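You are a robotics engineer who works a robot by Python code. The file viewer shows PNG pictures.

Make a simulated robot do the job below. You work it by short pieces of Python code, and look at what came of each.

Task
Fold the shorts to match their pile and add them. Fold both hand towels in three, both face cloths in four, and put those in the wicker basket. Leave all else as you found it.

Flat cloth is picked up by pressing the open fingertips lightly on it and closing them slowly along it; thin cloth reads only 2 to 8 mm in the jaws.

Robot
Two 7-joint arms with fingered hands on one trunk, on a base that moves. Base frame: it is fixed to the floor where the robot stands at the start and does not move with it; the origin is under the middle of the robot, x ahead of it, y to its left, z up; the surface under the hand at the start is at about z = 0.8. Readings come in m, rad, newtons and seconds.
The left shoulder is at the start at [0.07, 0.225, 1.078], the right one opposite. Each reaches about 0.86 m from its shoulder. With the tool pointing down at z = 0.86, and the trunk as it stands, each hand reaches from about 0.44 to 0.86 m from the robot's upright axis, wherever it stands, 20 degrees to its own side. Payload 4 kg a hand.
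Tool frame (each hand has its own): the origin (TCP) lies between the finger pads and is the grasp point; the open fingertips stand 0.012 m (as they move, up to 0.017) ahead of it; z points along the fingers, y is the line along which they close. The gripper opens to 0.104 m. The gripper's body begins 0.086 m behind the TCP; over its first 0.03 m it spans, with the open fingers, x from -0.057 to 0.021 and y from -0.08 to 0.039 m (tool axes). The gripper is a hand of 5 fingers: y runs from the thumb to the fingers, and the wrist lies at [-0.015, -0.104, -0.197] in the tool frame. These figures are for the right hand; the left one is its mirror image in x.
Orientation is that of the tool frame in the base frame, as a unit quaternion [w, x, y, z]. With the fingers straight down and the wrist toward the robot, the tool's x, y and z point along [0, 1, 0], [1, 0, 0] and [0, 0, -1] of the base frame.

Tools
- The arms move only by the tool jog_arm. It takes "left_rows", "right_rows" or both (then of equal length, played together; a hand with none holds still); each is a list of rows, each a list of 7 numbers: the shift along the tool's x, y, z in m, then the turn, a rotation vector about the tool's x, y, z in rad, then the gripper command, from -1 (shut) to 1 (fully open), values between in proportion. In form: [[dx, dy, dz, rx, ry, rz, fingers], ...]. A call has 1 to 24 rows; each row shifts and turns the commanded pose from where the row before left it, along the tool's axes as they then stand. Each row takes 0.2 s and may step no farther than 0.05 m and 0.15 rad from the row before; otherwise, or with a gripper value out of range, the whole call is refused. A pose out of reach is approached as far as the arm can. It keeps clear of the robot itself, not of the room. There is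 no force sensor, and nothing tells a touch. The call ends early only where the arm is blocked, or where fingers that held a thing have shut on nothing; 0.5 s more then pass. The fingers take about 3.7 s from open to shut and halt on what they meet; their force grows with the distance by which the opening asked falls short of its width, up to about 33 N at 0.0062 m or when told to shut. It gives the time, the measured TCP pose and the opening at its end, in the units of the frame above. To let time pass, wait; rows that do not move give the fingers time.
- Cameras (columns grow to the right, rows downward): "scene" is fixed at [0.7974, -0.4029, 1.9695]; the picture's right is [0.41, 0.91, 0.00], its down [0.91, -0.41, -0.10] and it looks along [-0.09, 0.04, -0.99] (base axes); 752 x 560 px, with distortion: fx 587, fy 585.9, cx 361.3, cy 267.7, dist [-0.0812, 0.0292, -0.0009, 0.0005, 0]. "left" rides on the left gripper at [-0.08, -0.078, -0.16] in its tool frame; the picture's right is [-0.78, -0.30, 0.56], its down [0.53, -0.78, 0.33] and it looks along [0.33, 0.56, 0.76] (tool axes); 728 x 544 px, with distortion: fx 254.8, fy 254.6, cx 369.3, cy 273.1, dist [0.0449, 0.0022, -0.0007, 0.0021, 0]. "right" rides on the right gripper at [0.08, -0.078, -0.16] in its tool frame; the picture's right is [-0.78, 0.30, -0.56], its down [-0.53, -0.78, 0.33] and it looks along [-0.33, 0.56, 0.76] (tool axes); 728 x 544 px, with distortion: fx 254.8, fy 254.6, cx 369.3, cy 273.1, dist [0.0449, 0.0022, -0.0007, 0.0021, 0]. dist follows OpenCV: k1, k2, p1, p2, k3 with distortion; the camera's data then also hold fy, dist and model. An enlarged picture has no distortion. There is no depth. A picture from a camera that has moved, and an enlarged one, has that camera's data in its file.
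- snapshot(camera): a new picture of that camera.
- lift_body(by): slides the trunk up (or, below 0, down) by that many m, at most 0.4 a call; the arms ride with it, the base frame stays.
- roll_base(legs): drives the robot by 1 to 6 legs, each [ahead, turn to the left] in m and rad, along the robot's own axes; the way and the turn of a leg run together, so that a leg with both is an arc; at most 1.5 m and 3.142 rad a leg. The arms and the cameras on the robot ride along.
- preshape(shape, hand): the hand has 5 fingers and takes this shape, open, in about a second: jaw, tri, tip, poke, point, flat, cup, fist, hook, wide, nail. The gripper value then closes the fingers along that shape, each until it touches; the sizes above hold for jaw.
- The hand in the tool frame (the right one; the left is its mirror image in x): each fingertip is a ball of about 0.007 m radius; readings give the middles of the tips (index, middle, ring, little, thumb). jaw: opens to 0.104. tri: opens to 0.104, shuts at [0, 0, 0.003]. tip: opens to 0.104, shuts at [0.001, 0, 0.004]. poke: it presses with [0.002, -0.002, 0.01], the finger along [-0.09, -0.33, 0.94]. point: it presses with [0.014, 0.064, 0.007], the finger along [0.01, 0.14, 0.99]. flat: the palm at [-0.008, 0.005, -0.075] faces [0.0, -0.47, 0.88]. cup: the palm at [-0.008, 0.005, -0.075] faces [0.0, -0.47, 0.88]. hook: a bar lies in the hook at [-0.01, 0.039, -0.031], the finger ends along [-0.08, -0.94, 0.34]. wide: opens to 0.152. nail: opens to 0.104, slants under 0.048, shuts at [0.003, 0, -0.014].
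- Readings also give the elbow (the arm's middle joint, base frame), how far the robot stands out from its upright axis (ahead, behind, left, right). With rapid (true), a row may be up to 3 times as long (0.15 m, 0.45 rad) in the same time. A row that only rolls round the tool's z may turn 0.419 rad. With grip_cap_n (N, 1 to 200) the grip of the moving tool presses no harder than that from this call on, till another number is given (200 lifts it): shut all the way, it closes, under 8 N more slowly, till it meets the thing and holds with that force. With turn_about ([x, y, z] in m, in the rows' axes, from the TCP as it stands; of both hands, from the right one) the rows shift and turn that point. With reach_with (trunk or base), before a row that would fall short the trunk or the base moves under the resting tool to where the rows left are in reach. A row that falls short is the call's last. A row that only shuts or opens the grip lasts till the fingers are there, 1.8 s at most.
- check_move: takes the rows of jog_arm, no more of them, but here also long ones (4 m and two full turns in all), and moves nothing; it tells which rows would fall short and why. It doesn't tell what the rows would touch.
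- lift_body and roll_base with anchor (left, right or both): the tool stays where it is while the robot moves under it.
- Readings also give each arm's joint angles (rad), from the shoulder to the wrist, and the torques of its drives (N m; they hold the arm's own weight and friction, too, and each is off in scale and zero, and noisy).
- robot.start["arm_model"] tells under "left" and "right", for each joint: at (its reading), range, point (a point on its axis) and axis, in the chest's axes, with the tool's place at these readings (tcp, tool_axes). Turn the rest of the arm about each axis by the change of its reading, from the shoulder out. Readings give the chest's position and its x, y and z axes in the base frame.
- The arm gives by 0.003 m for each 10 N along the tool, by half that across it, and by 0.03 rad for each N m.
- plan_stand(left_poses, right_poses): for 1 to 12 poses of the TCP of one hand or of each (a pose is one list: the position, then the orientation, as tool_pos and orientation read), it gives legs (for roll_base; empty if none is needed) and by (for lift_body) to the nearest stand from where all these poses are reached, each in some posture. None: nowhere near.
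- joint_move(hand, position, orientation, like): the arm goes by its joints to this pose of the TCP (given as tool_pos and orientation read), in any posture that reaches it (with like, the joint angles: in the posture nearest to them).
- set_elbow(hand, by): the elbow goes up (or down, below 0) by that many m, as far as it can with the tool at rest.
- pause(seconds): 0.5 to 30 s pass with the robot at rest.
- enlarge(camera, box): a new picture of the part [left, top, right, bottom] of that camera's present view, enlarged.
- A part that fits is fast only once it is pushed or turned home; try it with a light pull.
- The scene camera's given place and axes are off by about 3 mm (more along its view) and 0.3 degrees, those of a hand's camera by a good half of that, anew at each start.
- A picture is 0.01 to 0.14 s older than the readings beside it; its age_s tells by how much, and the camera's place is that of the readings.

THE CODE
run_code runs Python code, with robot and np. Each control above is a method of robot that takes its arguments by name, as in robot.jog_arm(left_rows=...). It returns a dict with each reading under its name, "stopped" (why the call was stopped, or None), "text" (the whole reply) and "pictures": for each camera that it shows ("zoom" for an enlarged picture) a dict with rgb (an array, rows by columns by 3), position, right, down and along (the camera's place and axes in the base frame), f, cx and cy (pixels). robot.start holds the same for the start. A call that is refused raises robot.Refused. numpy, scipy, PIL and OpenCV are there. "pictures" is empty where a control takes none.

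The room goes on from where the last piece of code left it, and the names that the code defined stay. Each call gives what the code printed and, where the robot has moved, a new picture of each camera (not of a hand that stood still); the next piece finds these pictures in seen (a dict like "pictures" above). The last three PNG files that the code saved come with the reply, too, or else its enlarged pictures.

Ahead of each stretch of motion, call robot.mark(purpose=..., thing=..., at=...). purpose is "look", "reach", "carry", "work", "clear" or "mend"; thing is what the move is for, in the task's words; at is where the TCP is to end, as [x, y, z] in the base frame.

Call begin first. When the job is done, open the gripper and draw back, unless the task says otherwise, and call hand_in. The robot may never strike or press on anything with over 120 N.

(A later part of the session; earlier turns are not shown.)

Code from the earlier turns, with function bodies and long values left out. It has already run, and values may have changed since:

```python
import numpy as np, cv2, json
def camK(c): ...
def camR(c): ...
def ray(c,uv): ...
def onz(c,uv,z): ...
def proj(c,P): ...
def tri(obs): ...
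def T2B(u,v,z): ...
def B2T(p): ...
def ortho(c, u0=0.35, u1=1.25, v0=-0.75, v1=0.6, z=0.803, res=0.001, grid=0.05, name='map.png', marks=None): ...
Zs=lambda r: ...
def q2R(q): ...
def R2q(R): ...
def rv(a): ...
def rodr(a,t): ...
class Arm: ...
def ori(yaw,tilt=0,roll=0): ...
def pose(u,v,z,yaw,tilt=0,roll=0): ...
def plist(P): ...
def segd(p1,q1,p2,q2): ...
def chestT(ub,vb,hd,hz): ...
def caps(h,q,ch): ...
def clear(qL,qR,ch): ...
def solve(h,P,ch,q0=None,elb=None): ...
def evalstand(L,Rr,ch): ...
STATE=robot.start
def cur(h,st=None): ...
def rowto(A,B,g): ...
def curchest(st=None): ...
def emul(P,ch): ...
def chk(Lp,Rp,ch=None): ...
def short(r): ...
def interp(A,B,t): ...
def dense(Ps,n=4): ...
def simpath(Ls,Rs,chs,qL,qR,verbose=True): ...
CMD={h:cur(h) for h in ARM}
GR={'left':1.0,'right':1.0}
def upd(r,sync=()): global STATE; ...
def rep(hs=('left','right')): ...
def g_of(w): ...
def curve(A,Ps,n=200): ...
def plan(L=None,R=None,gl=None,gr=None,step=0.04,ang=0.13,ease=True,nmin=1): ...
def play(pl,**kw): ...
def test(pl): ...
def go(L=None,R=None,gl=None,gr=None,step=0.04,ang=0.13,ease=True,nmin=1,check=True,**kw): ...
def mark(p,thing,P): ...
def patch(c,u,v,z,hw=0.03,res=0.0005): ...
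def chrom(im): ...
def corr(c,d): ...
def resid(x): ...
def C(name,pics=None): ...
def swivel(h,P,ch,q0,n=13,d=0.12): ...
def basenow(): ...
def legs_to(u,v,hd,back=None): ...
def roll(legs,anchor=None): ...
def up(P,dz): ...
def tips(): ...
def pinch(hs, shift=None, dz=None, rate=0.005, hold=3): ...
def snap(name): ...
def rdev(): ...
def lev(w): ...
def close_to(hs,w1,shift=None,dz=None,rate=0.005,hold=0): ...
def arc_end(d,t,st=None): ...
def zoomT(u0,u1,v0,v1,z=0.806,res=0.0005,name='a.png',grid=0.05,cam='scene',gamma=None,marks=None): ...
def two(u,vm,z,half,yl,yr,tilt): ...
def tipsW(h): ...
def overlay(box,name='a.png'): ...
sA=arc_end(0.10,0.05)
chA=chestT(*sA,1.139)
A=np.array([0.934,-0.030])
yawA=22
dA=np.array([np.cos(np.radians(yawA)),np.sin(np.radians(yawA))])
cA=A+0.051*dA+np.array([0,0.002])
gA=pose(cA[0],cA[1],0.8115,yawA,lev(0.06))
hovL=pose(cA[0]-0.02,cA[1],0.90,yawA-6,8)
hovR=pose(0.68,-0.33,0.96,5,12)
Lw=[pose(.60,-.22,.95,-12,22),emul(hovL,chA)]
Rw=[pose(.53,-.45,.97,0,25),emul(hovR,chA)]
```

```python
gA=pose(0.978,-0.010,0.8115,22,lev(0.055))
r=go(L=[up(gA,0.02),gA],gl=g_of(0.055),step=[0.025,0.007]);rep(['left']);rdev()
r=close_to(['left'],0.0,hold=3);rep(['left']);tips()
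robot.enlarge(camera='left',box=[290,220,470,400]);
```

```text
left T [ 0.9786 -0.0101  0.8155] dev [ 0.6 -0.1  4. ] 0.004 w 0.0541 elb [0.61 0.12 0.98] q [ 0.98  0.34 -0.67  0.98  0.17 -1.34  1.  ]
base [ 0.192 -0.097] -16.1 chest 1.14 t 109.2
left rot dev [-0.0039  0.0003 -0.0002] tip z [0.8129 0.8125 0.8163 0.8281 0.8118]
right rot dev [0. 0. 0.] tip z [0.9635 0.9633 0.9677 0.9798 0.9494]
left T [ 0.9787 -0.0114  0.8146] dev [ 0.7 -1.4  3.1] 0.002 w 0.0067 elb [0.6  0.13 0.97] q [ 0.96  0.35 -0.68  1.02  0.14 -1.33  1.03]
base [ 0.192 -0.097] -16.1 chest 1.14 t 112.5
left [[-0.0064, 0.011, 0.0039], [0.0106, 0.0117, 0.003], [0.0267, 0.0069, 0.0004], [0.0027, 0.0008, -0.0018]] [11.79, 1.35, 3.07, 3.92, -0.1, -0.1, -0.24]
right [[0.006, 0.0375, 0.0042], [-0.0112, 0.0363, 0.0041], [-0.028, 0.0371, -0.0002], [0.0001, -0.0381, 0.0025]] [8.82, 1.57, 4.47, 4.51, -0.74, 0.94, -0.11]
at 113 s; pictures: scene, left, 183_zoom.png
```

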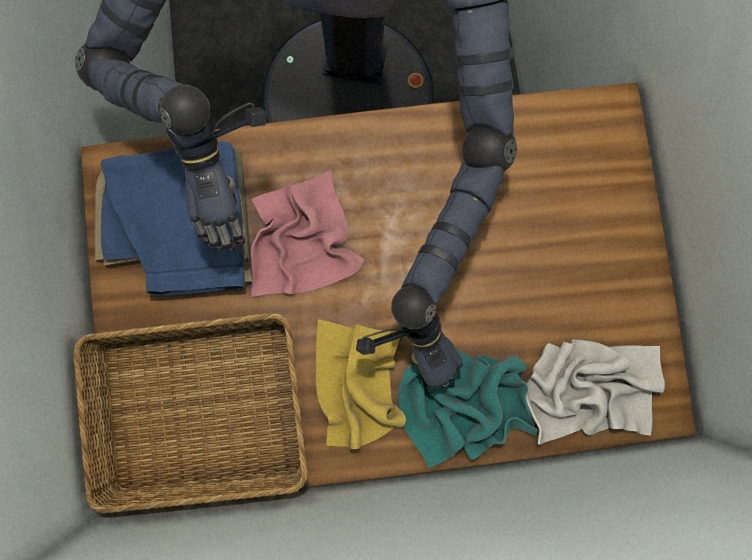

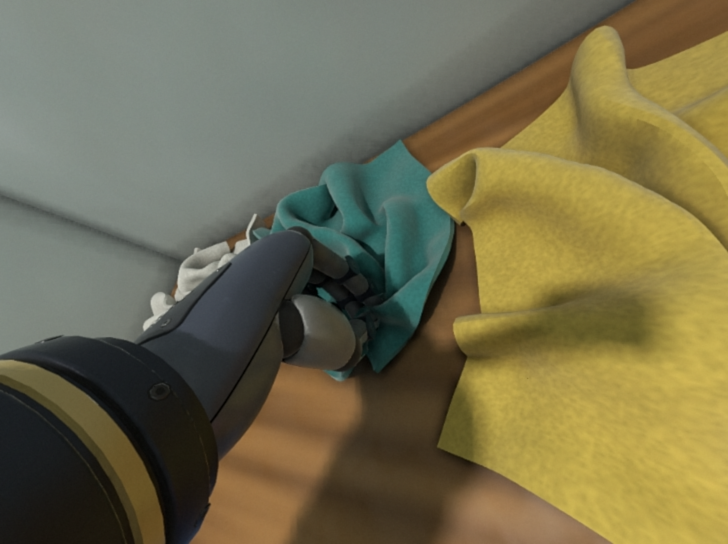

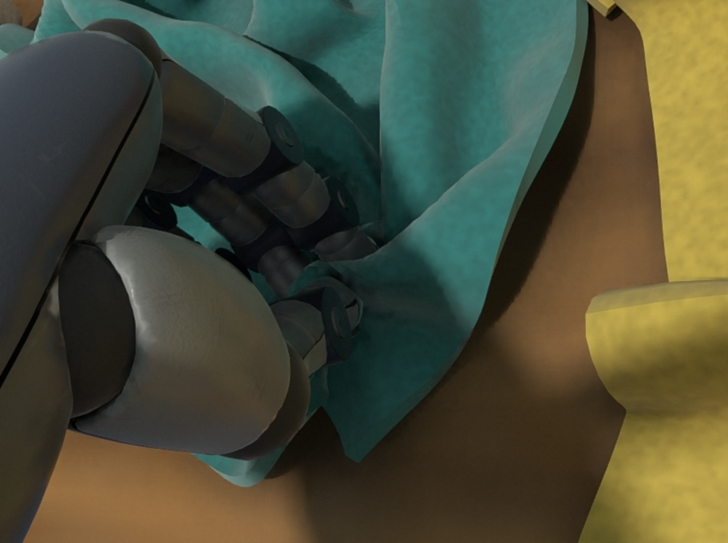

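```python
mark('carry','teal hand towel',pose(.66,.24,.83,-25,5))
r=go(L=[pose(.965,-.008,.832,18,6),pose(.84,.01,.832,-30,5)],step=0.022,ang=0.12);rep(['left'])
r=roll([[-0.10,0.36]])
zoomT(0.55,1.15,-0.12,0.42,z=0.81,res=0.0007,gamma=0.7);
```

```text
left T [0.8403 0.0094 0.8319] dev [ 0.3 -0.6 -0.1] 0.001 w 0.0035 elb [0.52 0.3  0.97] q [ 0.61  0.87 -0.62  1.76  0.8  -1.07  0.34]
base [ 0.192 -0.097] -16.1 chest 1.14 t 115.0
left T [0.6604 0.2431 0.8318] dev [0. 0. 0.] 0.0 w 0.0035 elb [0.26 0.4  0.97] q [ 0.62  0.87 -0.62  1.75  0.81 -1.08  0.34]
right T [ 0.6314 -0.132   0.9596] dev [0. 0. 0.] 0.0 w 0.0591 elb [ 0.41 -0.45  0.96] q [ 0.83  0.56 -0.72  2.14  0.6  -1.53  0.64]
base [ 0.09  -0.086] 5.0 chest 1.14 t 116.9
at 117 s; pictures: scene, right, left, a.png
```

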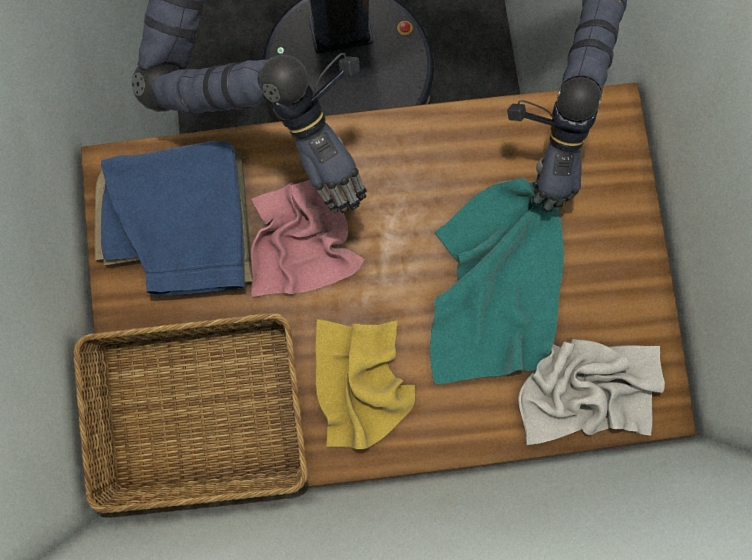

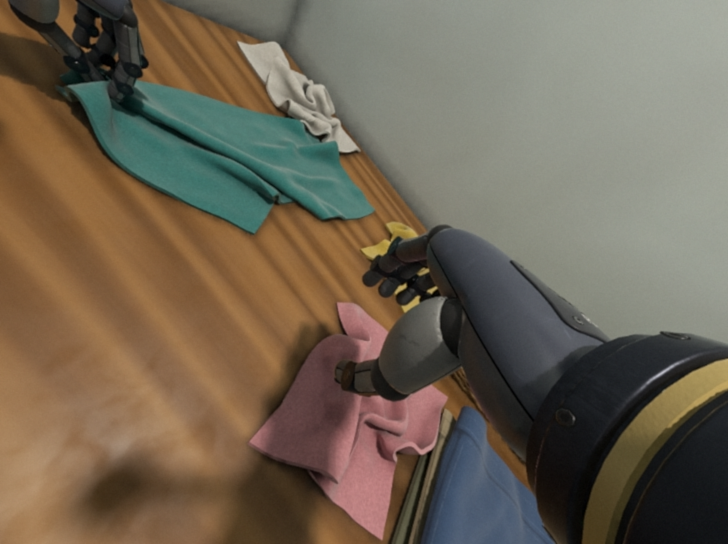

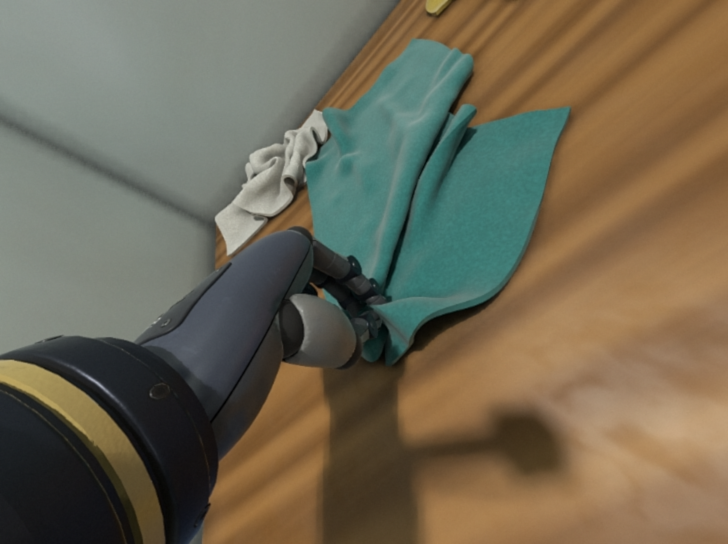

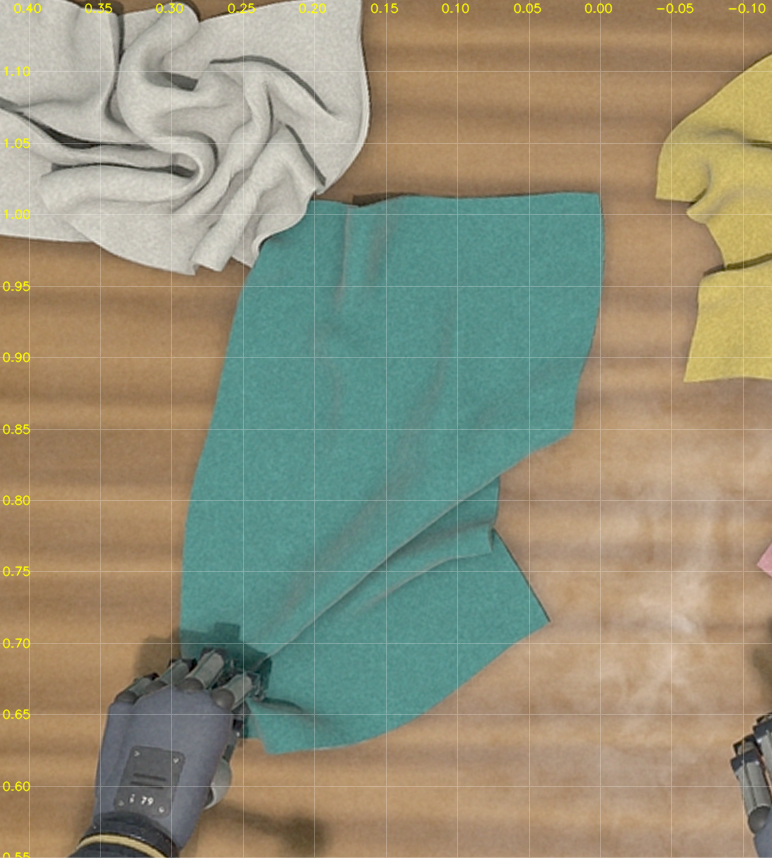

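```python
def corner_pose(c,yaw,w=0.055,inset=0.013,z=0.8125):
    d=np.array([np.cos(np.radians(yaw)),np.sin(np.radians(yaw))]); p=np.array(c)+(inset+w/2+0.007)*d
    return pose(p[0],p[1],z,yaw,lev(w))
gB=corner_pose((0.714,0.036),78,0.055,0.014)
mark('reach','teal hand towel',gB)
r=go(R=[pose(.69,.02,.89,55,5),up(gB,0.025),gB],gr=g_of(0.055),step=[0.04,0.03,0.008]);rep();rdev()
r=close_to(['right'],0.0,shift={'right':0.3},hold=3);rep(['right']);tips()
robot.enlarge(camera='right',box=[260,220,440,400]);
```

```text
left T [0.6598 0.243  0.8317] dev [-0.6 -0.1 -0.1] 0.0 w 0.0035 elb [0.26 0.4  0.97] q [ 0.61  0.87 -0.62  1.75  0.81 -1.08  0.34]
right T [0.7242 0.0844 0.8152] dev [0.1 1.  2.7] 0.003 w 0.0541 elb [ 0.48 -0.23  1.03] q [ 1.19 -0.1  -1.12  0.66  1.4  -1.   -0.73]
base [ 0.09  -0.086] 5.0 chest 1.14 t 119.8
left rot dev [0. 0. 0.] tip z [0.8285 0.8277 0.8319 0.8435 0.8325]
right rot dev [-0.0023  0.0001  0.0012] tip z [0.8123 0.8124 0.8155 0.8288 0.8109]
right T [0.7254 0.0907 0.8139] dev [-0.2  0.4  1.4] 0.004 w 0.0078 elb [ 0.49 -0.24  1.05] q [ 1.27 -0.06 -1.4   0.67  1.7  -0.87 -0.75]
base [ 0.09  -0.086] 5.1 chest 1.141 t 123.1
left [[-0.007, 0.0112, 0.0042], [0.0106, 0.0113, 0.0049], [0.0289, 0.0045, 0.0001], [0.0017, 0.0015, -0.0007]] [9.62, 5.44, 7.46, 4.76, -0.05, 0.52, -0.12]
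right [[0.0068, 0.0132, 0.0037], [-0.011, 0.0115, 0.0023], [-0.028, 0.0093, 0.0014], [0.0025, -0.004, -0.0003]] [12.93, -0.57, 2.6, 2.82, 0.0, 0.41, -0.1]
at 123 s; pictures: scene, right, 194_zoom.png
```

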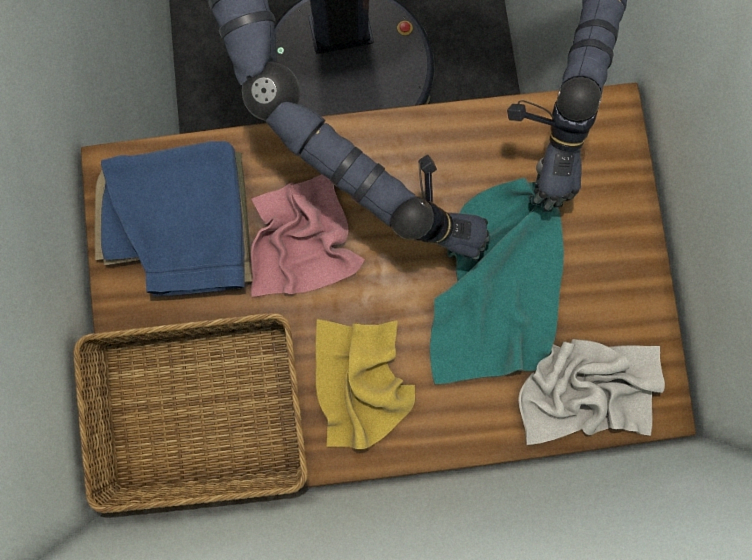

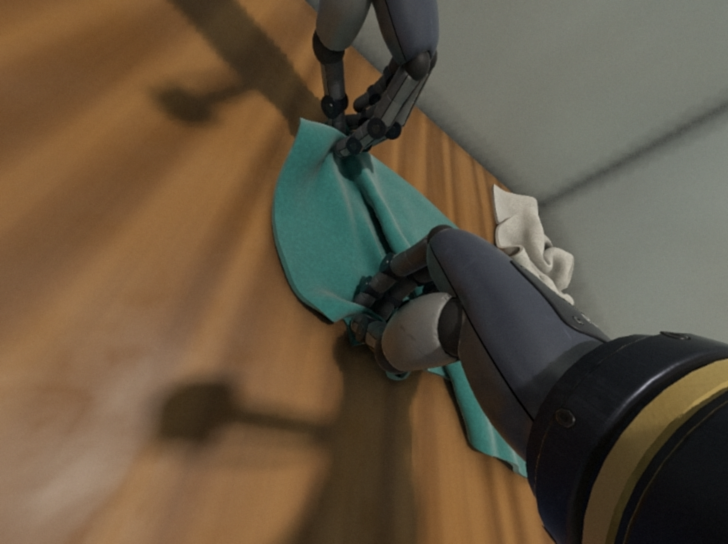

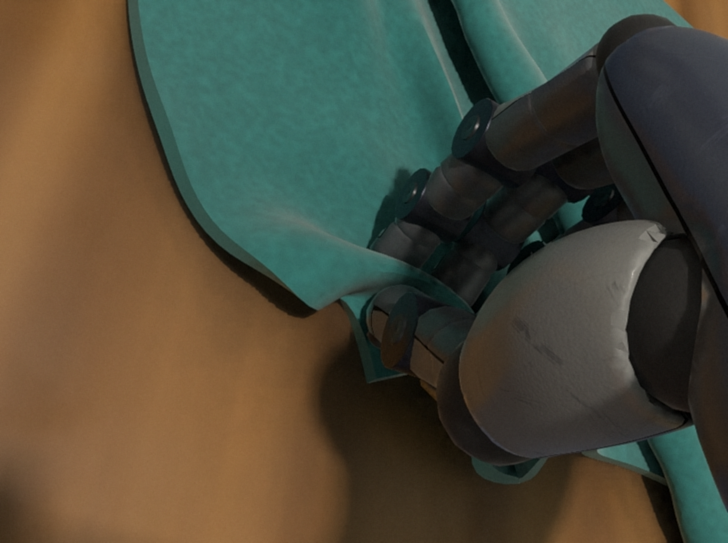

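```python
mark('work','teal hand towel',pose(.55,.215,.83,-38,3))
Lw=[pose(.645,.23,.85,-25,5),pose(.56,.215,.835,-38,3)];Rw=[pose(.655,.06,.85,55,5),pose(.56,.038,.835,42,3)]
simpath([CMD['left']]+Lw,[CMD['right']]+Rw,[curchest()]*3,np.array(STATE['left_joint angles']),np.array(STATE['right_joint angles']))
r=go(L=Lw,R=Rw,step=0.022,ang=0.11);rep()
zoomT(0.45,1.05,-0.12,0.42,z=0.806,res=0.0007,gamma=0.7);
```

```text
0 err 0.0 arm/wall/body [0.1  0.06 0.25] eL [0.26 0.4  0.97] eR [ 0.49 -0.24  1.05] [ 0.6  0.9 -0.6  1.7  0.8 -1.1  0.3] [ 1.3 -0.1 -1.4  0.7  1.7 -0.9 -0.8]
1 err 0.0 arm/wall/body [0.1  0.05 0.27] eL [0.26 0.41 0.98] eR [ 0.5  -0.34  1.09] [ 0.7  0.9 -0.6  1.7  1.1 -1.   0. ] [ 1.4  0.3 -1.7  1.5  1.1 -0.8  0.5]
2 err 0.0 arm/wall/body [0.11 0.02 0.23] eL [0.2  0.44 1.01] eR [ 0.5  -0.36  1.06] [ 0.5  1.1 -0.6  2.   1.3 -1.  -0.2] [ 1.3  0.3 -1.7  1.9  0.7 -1.1  1.1]
left T [0.5598 0.2145 0.8352] dev [-0.2 -0.5  0.2] 0.005 w 0.0035 elb [0.2  0.44 1.01] q [ 0.47  1.1  -0.59  1.97  1.26 -0.97 -0.14]
right T [0.5601 0.0379 0.8357] dev [ 0.1 -0.1  0.7] 0.007 w 0.0076 elb [ 0.5  -0.36  1.07] q [ 1.35  0.31 -1.69  1.87  0.68 -1.09  1.14]
base [ 0.09  -0.086] 5.0 chest 1.14 t 125.7
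at 126 s; pictures: scene, right, left, a.png
```

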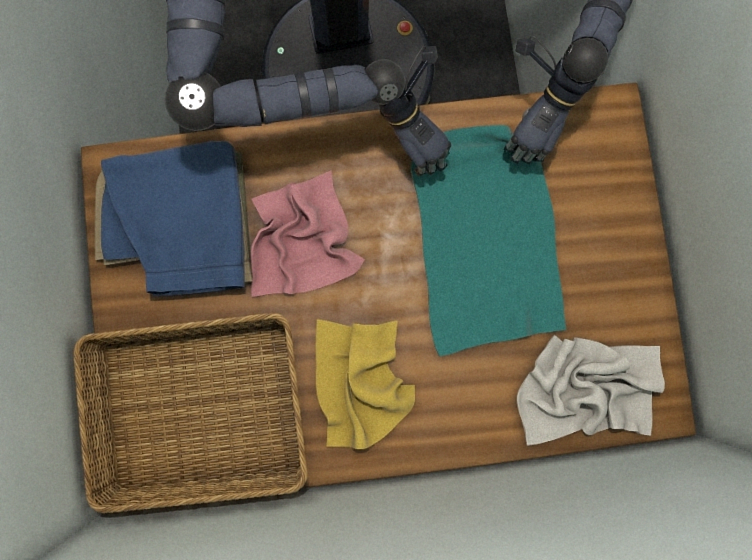

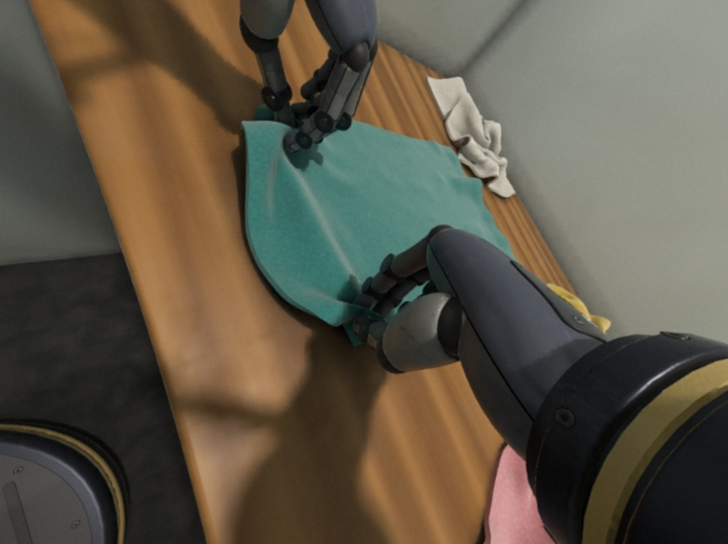

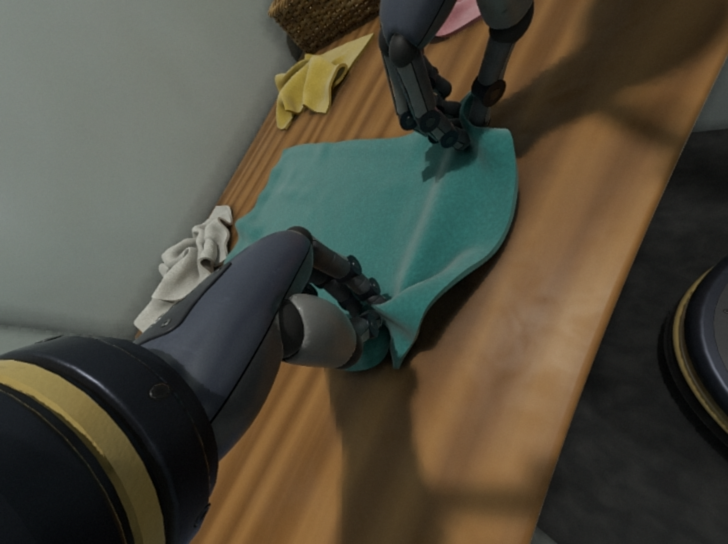

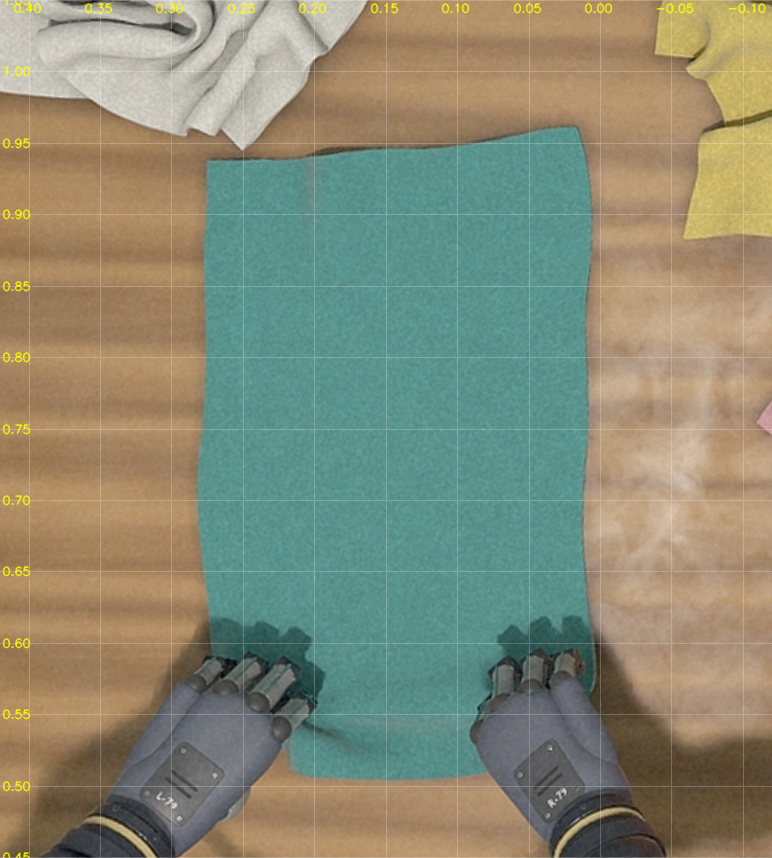

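```python
def simfull(seqL,seqR,qL=None,qR=None,chs=None):
    n=len(seqL)+1
    return simpath([CMD['left']]+list(seqL),[CMD['right']]+list(seqR),chs or [curchest()]*n,np.array(STATE['left_joint angles']) if qL is None else qL,np.array(STATE['right_joint angles']) if qR is None else qR)
seq=[two(.56,.127,.87,.09,-30,35,3),two(.80,.142,.86,.103,-8,10,3),two(.80,.142,.813,.103,-8,10,1),two(.76,.142,.90,.105,-8,10,15),two(.66,.142,.945,.105,-8,10,28),two(.56,.142,.90,.105,-8,10,36),two(.53,.142,.835,.105,-8,10,40),two(.48,.142,.85,.105,-8,10,35)]
print(short(chk([s[0] for s in seq],[s[1] for s in seq])))
simfull([s[0] for s in seq],[s[1] for s in seq]);
```

```text
every row is in reach
left fingertips at the last pose, as n
0 err 0.0 arm/wall/body [0.11 0.02 0.23] eL [0.2  0.44 1.  ] eR [ 0.5  -0.36  1.07] [ 0.5  1.1 -0.6  2.   1.3 -1.  -0.2] [ 1.3  0.3 -1.7  1.9  0.7 -1.1  1.1]
1 err 0.0 arm/wall/body [0.09 0.01 0.23] eL [0.2  0.44 1.02] eR [ 0.5  -0.35  1.08] [ 0.5  1.1 -0.6  2.1  1.2 -1.   0.1] [ 1.4  0.3 -1.6  1.9  0.7 -1.2  1.2]
2 err 0.0 arm/wall/body [0.03 0.04 0.26] eL [0.38 0.32 1.  ] eR [ 0.5  -0.24  1.09] [ 1.   0.5 -0.7  1.1  0.8 -1.1  0.1] [ 1.4 -0.1 -1.6  0.8  0.9 -1.   1. ]
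3 err 0.0 arm/wall/body [0.02 0.14 0.24] eL [0.39 0.3  0.99] eR [ 0.49 -0.22  1.06] [ 1.   0.5 -0.7  1.   0.8 -1.   0. ] [ 1.3 -0.1 -1.6  0.7  0.9 -0.9  0.9]
4 err 0.0 arm/wall/body [0.03 0.09 0.26] eL [0.32 0.37 0.98] eR [ 0.51 -0.29  1.1 ] [ 0.8  0.7 -0.6  1.5  0.8 -1.   0.2] [ 1.4  0.1 -1.6  1.3  0.6 -1.1  1.4]
5 err 0.0 arm/wall/body [0.04 0.03 0.24] eL [0.21 0.43 0.98] eR [ 0.51 -0.32  1.11] [ 0.5  1.  -0.4  2.   0.7 -0.8  0.5] [ 1.5  0.2 -1.7  1.8  0.3 -1.5  1.7]
6 err 0.0 arm/wall/body [0.05 0.02 0.12] eL [0.09 0.43 0.98] eR [ 0.5  -0.28  1.06] [-0.3  1.1  0.   2.3  0.2 -0.5  0.8] [ 1.4  0.1 -1.9  2.   0.  -1.8  1.9]
7 err 0.0 arm/wall/body [0.05 0.04 0.09] eL [0.03 0.38 0.94] eR [ 0.48 -0.26  1.02] [-0.5  0.8  0.1  2.2  0.  -0.3  0.7] [ 1.2  0.  -2.1  1.9 -0.2 -1.9  2. ]
8 err 0.009 arm/wall/body [0.05 0.06 0.05] eL [-0.01  0.39  0.98] eR [ 0.46 -0.27  0.96] [-0.8  0.9  0.2  2.4  0.1 -0.4  0.8] [ 1.   0.  -1.9  2.1 -0.3 -2.   1.7]
at 126 s; pictures: scene
```

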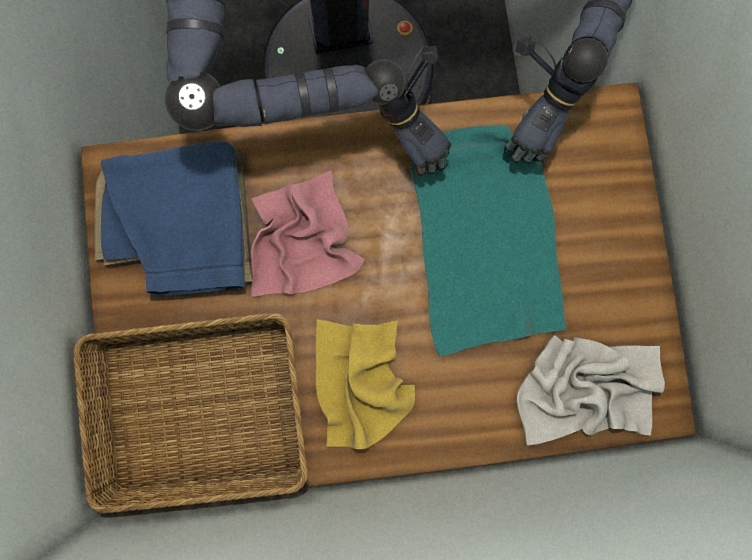

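```python
mark('clear','teal hand towel',pose(.56,.215,.86,-30,3))
r=upd(robot.set_elbow(hand='left',by=-0.07))
def opening(hs,w1,P=None,rate=0.0055):
    pl={}; w0={h:max((GR[h]+1)*0.052,0.008) for h in hs}; n=int(np.ceil((w1-min(w0.values()))/rate))
    for h in hs:
        B=P[h] if P and h in P else CMD[h]
        pl[h]=[(interp(CMD[h],B,(i+1)/n),g_of(min(w1,w0[h]+(i+1)*rate+0.005))) for i in range(n)]
    return pl
def cat(*pls):
    return {h:sum([p[h] for p in pls],[]) for h in pls[0]}
def chain(*steps):
    # each step: function returning a plan, evaluated from the end of the previous one
    sv=(dict(CMD),dict(GR));out=[]
    for f in steps:
        p=f();out.append(p)
        for h in p: CMD[h],GR[h]=p[h][-1]
    CMD.update(sv[0]);GR.update(sv[1]);return cat(*out)
def run(pl,**kw):
    s=test(pl)
    if s: print('NOT RUN',s); raise RuntimeError('out of reach')
    return play(pl,**kw)
pl=chain(lambda:plan(L=[pose(.557,.217,.8165,-38,2)],R=[pose(.557,.036,.8165,42,2)],step=0.01),
         lambda:opening(['left','right'],0.055),
         lambda:plan(L=[pose(.565,.217,.86,-32,4),pose(.775,.245,.875,-8,4)],R=[pose(.565,.036,.86,36,4),pose(.775,.04,.875,10,4)],gl=[g_of(0.06),g_of(0.07)],gr=[g_of(0.06),g_of(0.07)],step=[0.02,0.04]))
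r=run(pl);rep()
zoomT(0.45,1.05,-0.12,0.42,z=0.806,res=0.0007,gamma=0.7);
```

```text
left T [0.7754 0.2444 0.8755] dev [ 0.4 -0.6  0.5] 0.005 w 0.0688 elb [0.37 0.31 0.97] q [ 0.89  0.5  -0.47  1.26  0.71 -1.22  0.03]
right T [0.7754 0.0403 0.8758] dev [0.4 0.3 0.8] 0.005 w 0.0692 elb [ 0.5  -0.26  1.09] q [ 1.42  0.01 -1.56  1.02  0.81 -1.11  1.09]
base [ 0.09  -0.086] 5.0 chest 1.14 t 133.0
at 133 s; pictures: scene, right, left, a.png
```

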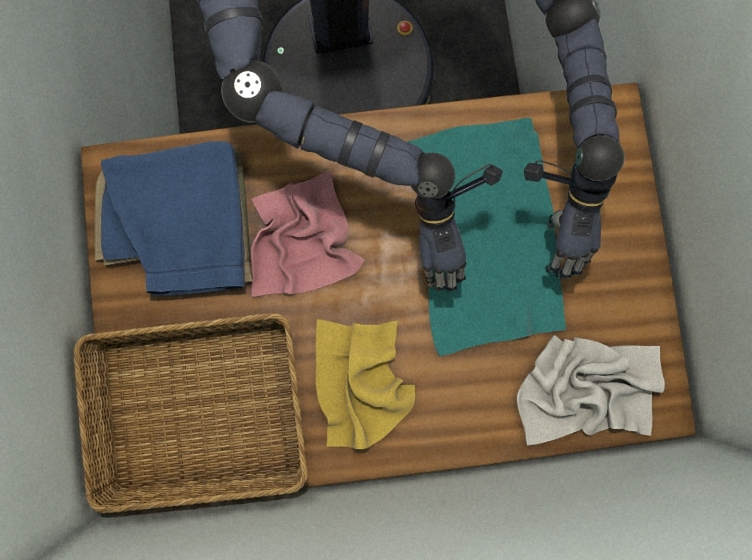

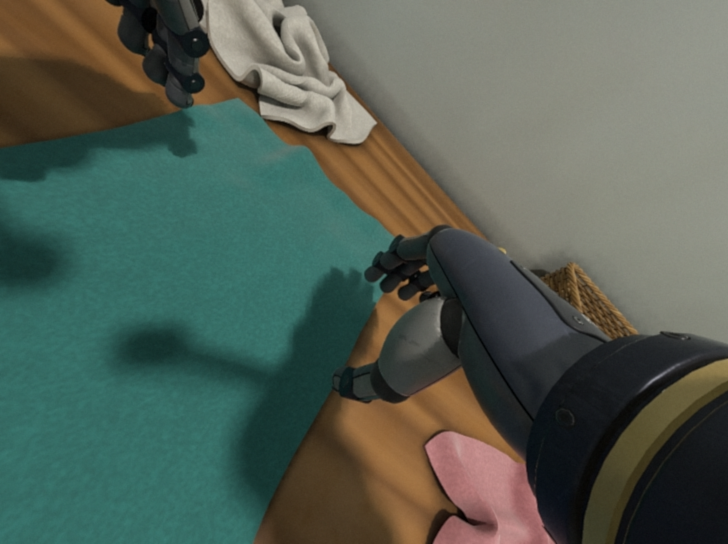

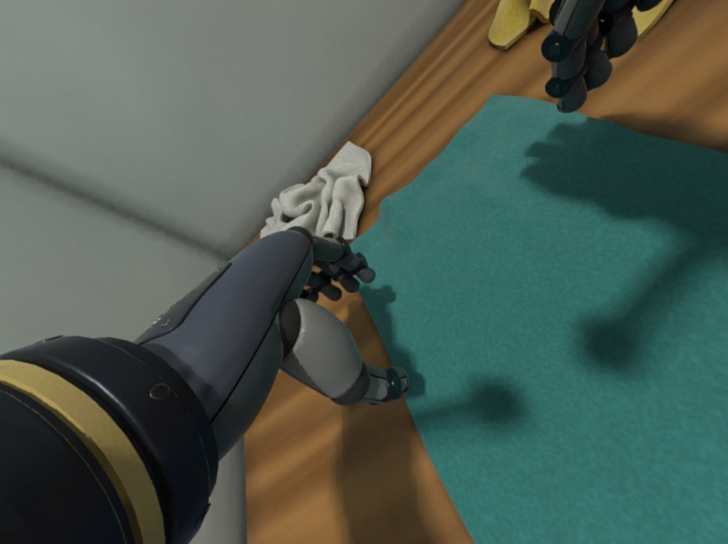

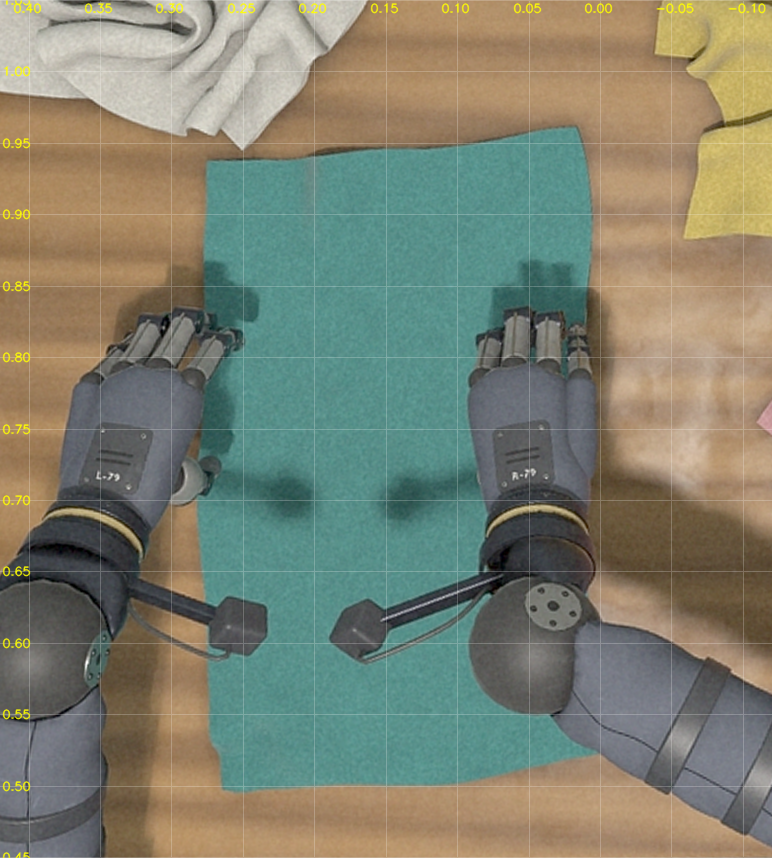

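```python
gL=pose(.791,.244,.8125,-7,lev(.07));gRr=pose(.810,.042,.8125,13,lev(.07))
mark('reach','teal hand towel',gL)
r=go(L=[up(gL,0.02),gL],R=[up(gRr,0.02),gRr],step=[0.025,0.007]);rep();rdev()
mark('work','teal hand towel',pose(.53,.245,.835,-8,40))
r=close_to(['left','right'],0.0,hold=3);rep();tips()
zoomT(0.45,1.05,-0.12,0.42,z=0.806,res=0.0008,gamma=0.7);
```

```text
left T [0.7912 0.244  0.8146] dev [0.2 0.  2.1] 0.001 w 0.0688 elb [0.38 0.29 0.96] q [ 0.89  0.42 -0.51  1.05  0.68 -1.1  -0.02]
right T [0.8105 0.0424 0.815 ] dev [0.5 0.4 2.5] 0.004 w 0.0692 elb [ 0.49 -0.21  1.06] q [ 1.32 -0.15 -1.52  0.58  0.9  -0.89  0.8 ]
base [ 0.09  -0.086] 5.0 chest 1.14 t 134.9
left rot dev [ 0.0007 -0.0006 -0.0007] tip z [0.8117 0.8124 0.8161 0.8282 0.8099]
right rot dev [0.0016 0.0038 0.0012] tip z [0.8113 0.8123 0.8154 0.8278 0.8109]
left T [0.7913 0.2422 0.8141] dev [ 0.3 -1.8  1.6] 0.004 w 0.0051 elb [0.37 0.3  0.95] q [ 0.85  0.44 -0.49  1.11  0.67 -1.06 -0.01]
right T [0.8093 0.043  0.8144] dev [-0.7  1.   1.9] 0.007 w 0.0076 elb [ 0.49 -0.22  1.06] q [ 1.31 -0.11 -1.55  0.68  0.82 -0.88  0.9 ]
base [ 0.09  -0.086] 5.0 chest 1.14 t 139.0
left [[-0.0058, 0.0141, 0.0048], [0.0119, 0.0089, 0.0034], [0.0279, 0.0054, -0.0002], [-0.0015, 0.0021, -0.0021]] [12.29, 3.84, 4.38, 5.26, -0.32, 0.28, -0.22]
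right [[0.006, 0.0134, 0.004], [-0.0103, 0.0135, 0.0037], [-0.0275, 0.007, 0.0015], [-0.0016, -0.0005, -0.001]] [13.17, 0.0, 2.21, 0.45, -0.81, -0.12, -0.29]
at 139 s; pictures: scene, right, left, a.png
```

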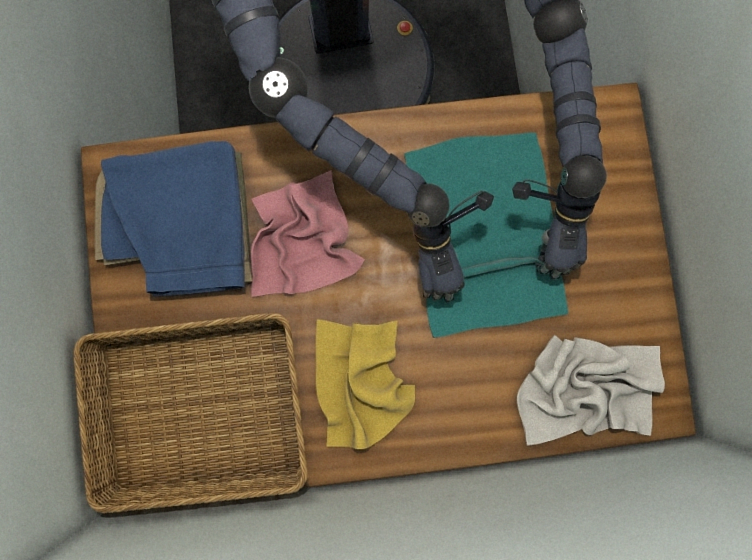

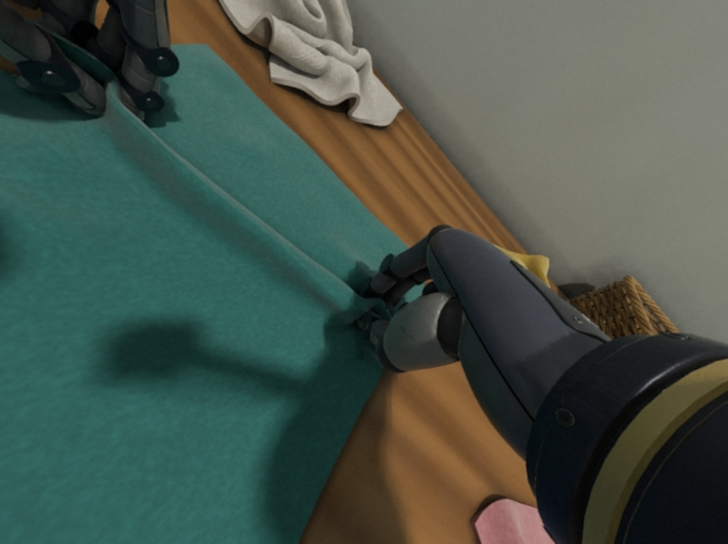

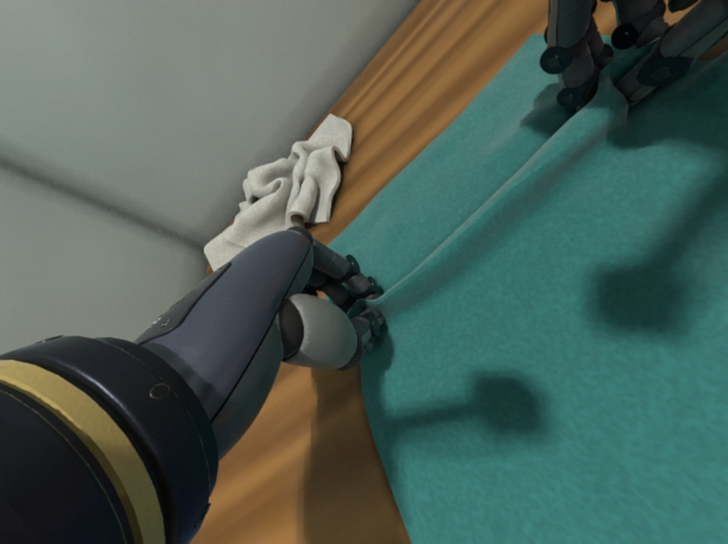

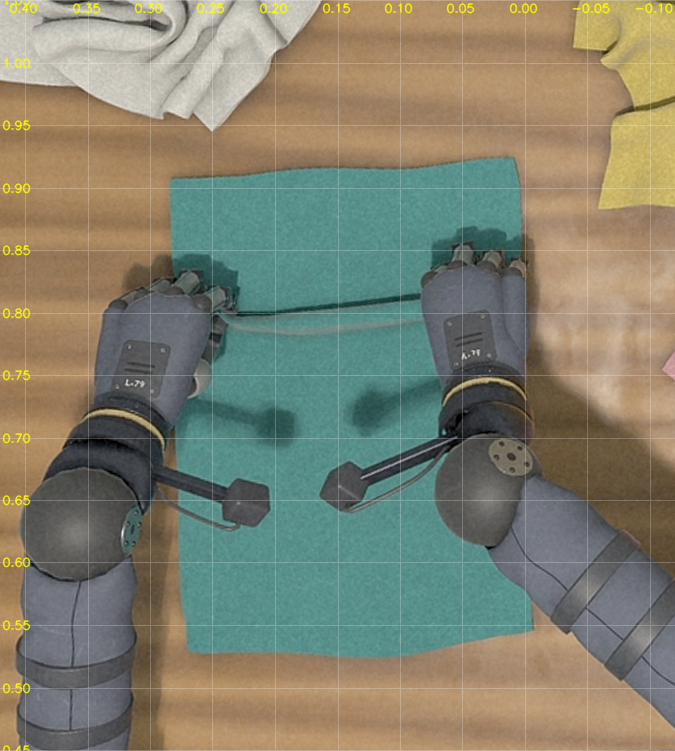

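```python
Lw=[pose(.775,.245,.875,-7,10),pose(.715,.245,.915,-7,22),pose(.645,.245,.895,-7,34),pose(.605,.245,.858,-7,42)]
Rw=[pose(.793,.040,.875,12,10),pose(.731,.039,.915,11,22),pose(.66,.038,.895,10,34),pose(.618,.038,.858,10,42)]
r=go(L=Lw,R=Rw,step=0.02,ang=0.1);rep()
zoomT(0.45,0.90,-0.08,0.36,z=0.815,res=0.0006,gamma=0.7);
```

```text
left T [0.6046 0.2436 0.8573] dev [-0.4 -1.4 -0.7] 0.005 w 0.003 elb [0.1  0.34 0.88] q [-0.18  0.66 -0.    2.09  0.41 -0.44  0.25]
right T [0.6175 0.0392 0.858 ] dev [-0.5  1.2  0. ] 0.008 w 0.0062 elb [ 0.49 -0.3   1.02] q [ 1.23  0.13 -1.91  1.82 -0.22 -1.65  1.86]
base [ 0.09  -0.086] 5.0 chest 1.141 t 142.5
at 143 s; pictures: scene, right, left, a.png
```

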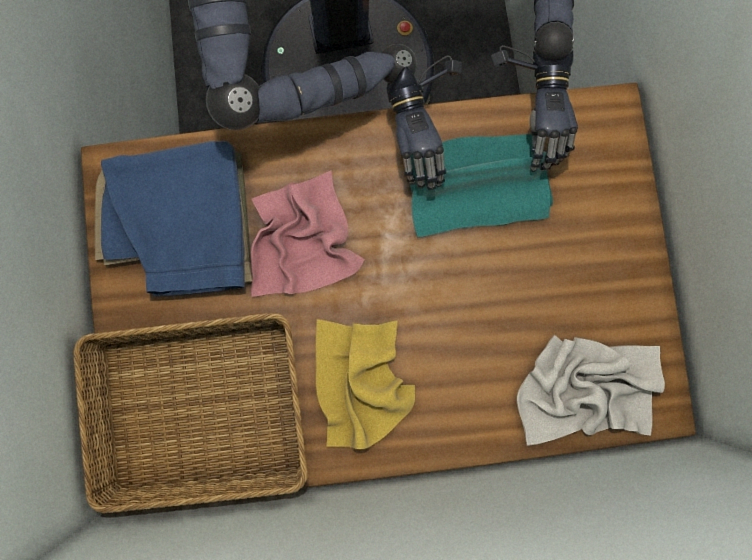

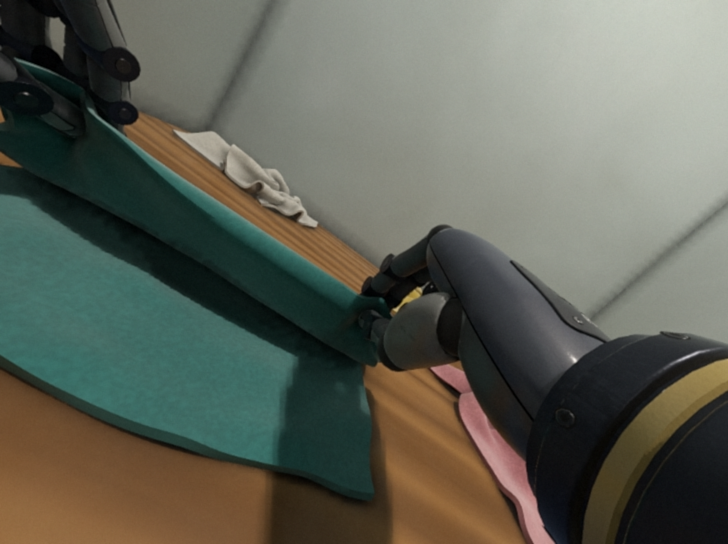

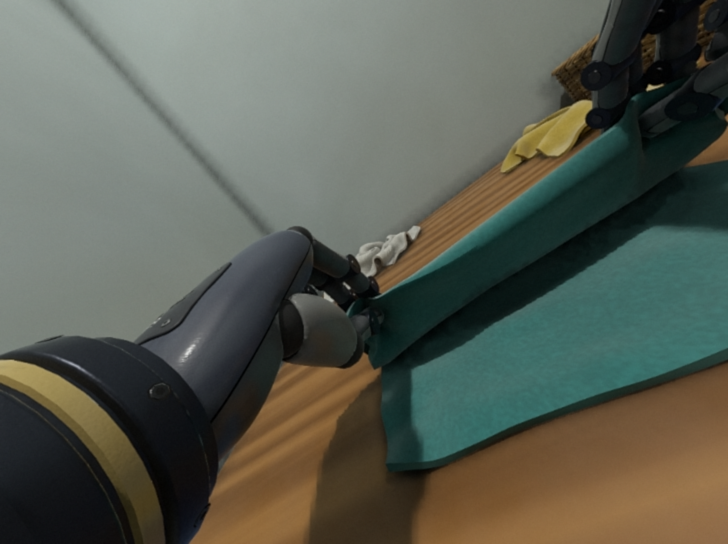

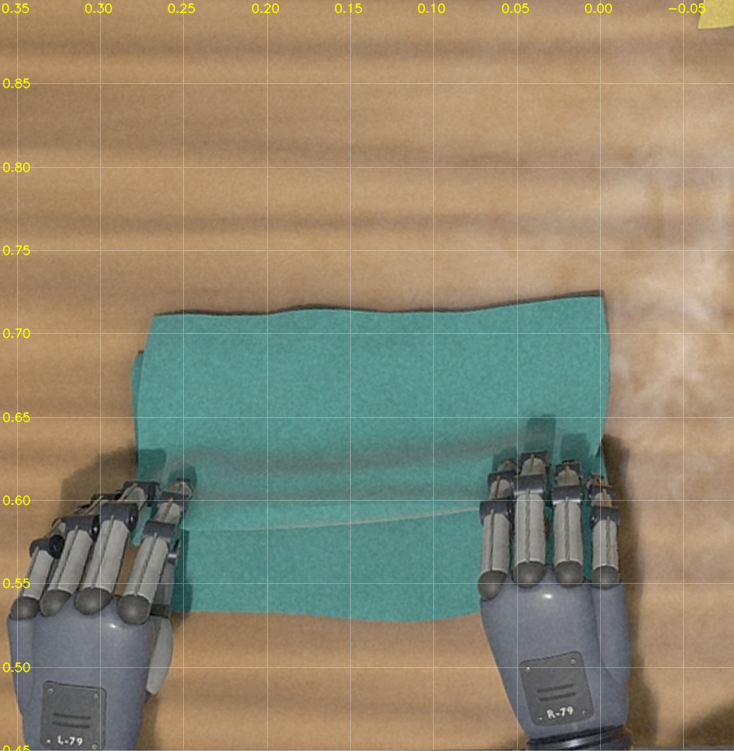

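```python
pl=chain(lambda:plan(L=[pose(.562,.243,.830,-7,45)],R=[pose(.572,.038,.830,10,45)],step=0.012),
         lambda:opening(['left','right'],0.035,{'left':pose(.556,.243,.838,-7,45),'right':pose(.566,.038,.838,10,45)}),
         lambda:plan(L=[pose(.525,.243,.843,-7,40),pose(.52,.243,.90,-7,22)],R=[pose(.535,.038,.843,10,40),pose(.53,.038,.90,10,22)],step=[0.012,0.025]))
r=run(pl);rep()
zoomT(0.45,0.80,-0.08,0.36,z=0.815,res=0.0005,gamma=0.7);
```

```text
left T [0.52   0.2432 0.9005] dev [-0.   0.2  0.5] 0.007 w 0.0343 elb [0.09 0.4  0.94] q [-0.26  0.92  0.18  2.41  0.63 -0.98  0.44]
right T [0.5298 0.0375 0.9008] dev [-0.2 -0.5  0.8] 0.004 w 0.0345 elb [ 0.44 -0.29  0.94] q [ 0.9   0.08 -1.39  2.07 -0.1  -1.89  1.3 ]
base [ 0.09  -0.086] 5.0 chest 1.14 t 146.7
at 147 s; pictures: scene, right, left, a.png
```

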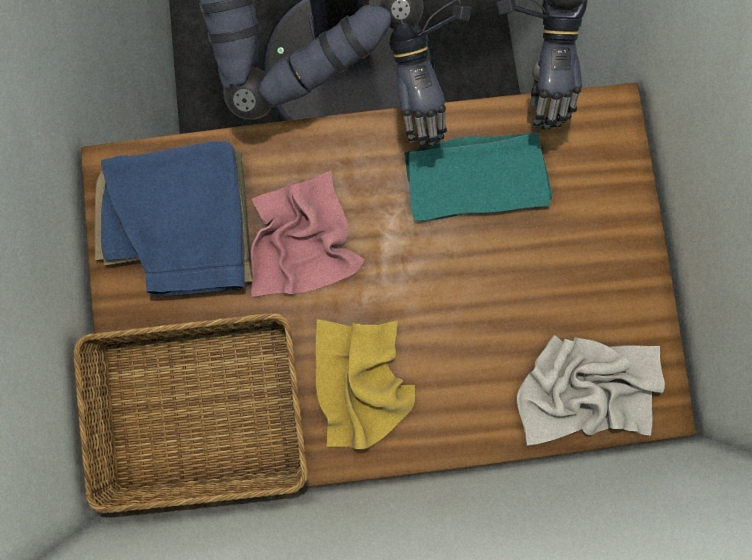

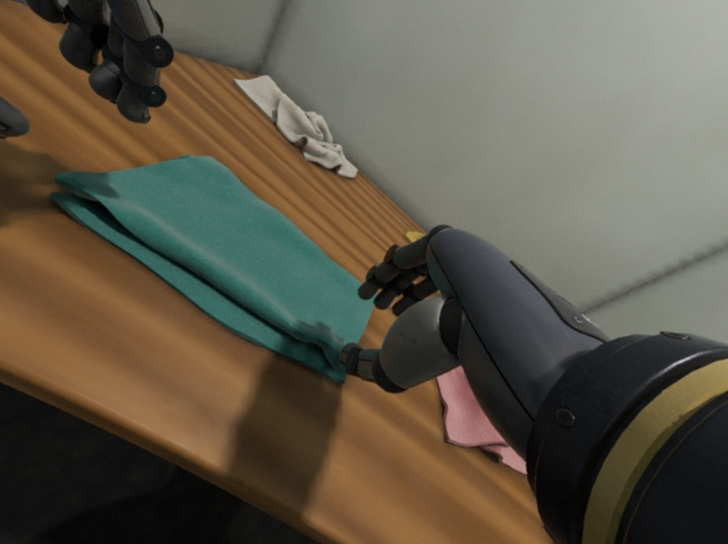

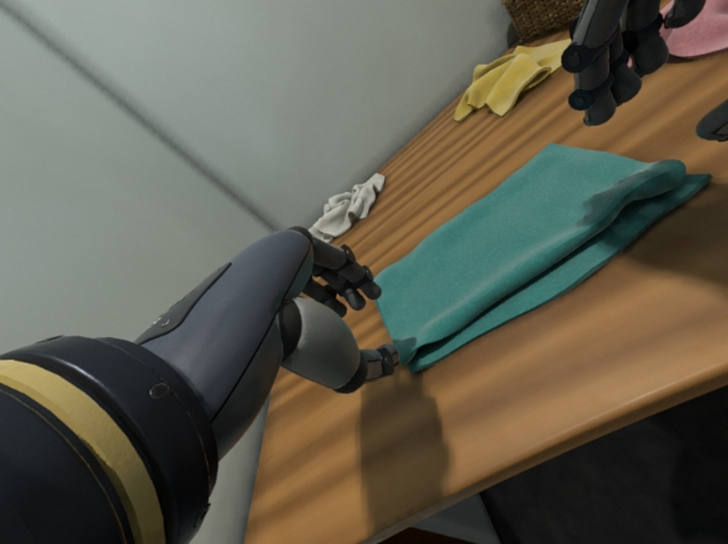

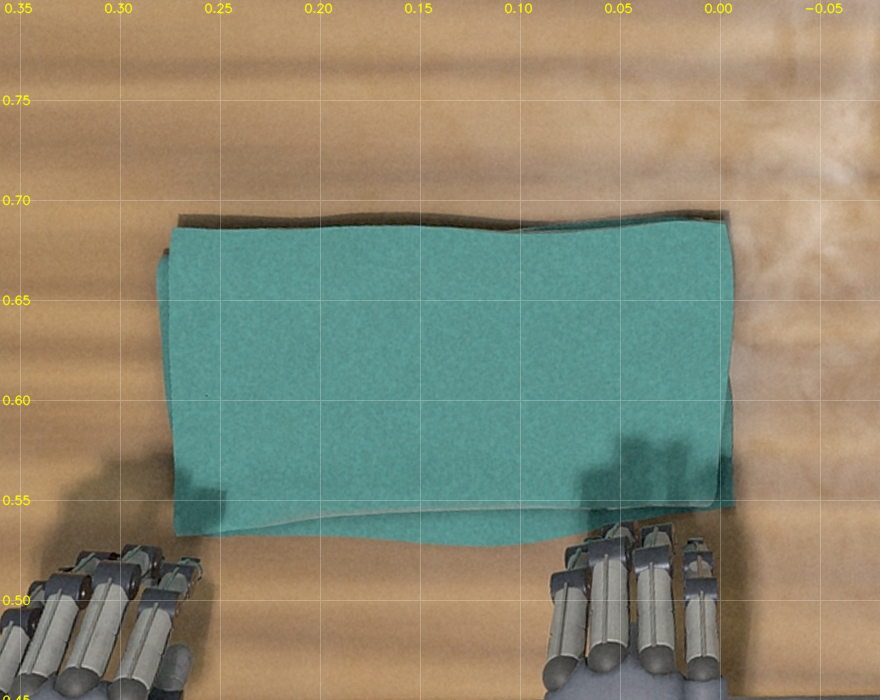

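```python
zb=zoomT(0.82,1.22,-0.72,-0.24,z=0.808,res=0.0005,name='a.png')
ortho(zb,0.82,1.22,-0.72,-0.24,z=0.897,res=0.0005,name='b.png');
```

```text
at 147 s; pictures: a.png, b.png
```

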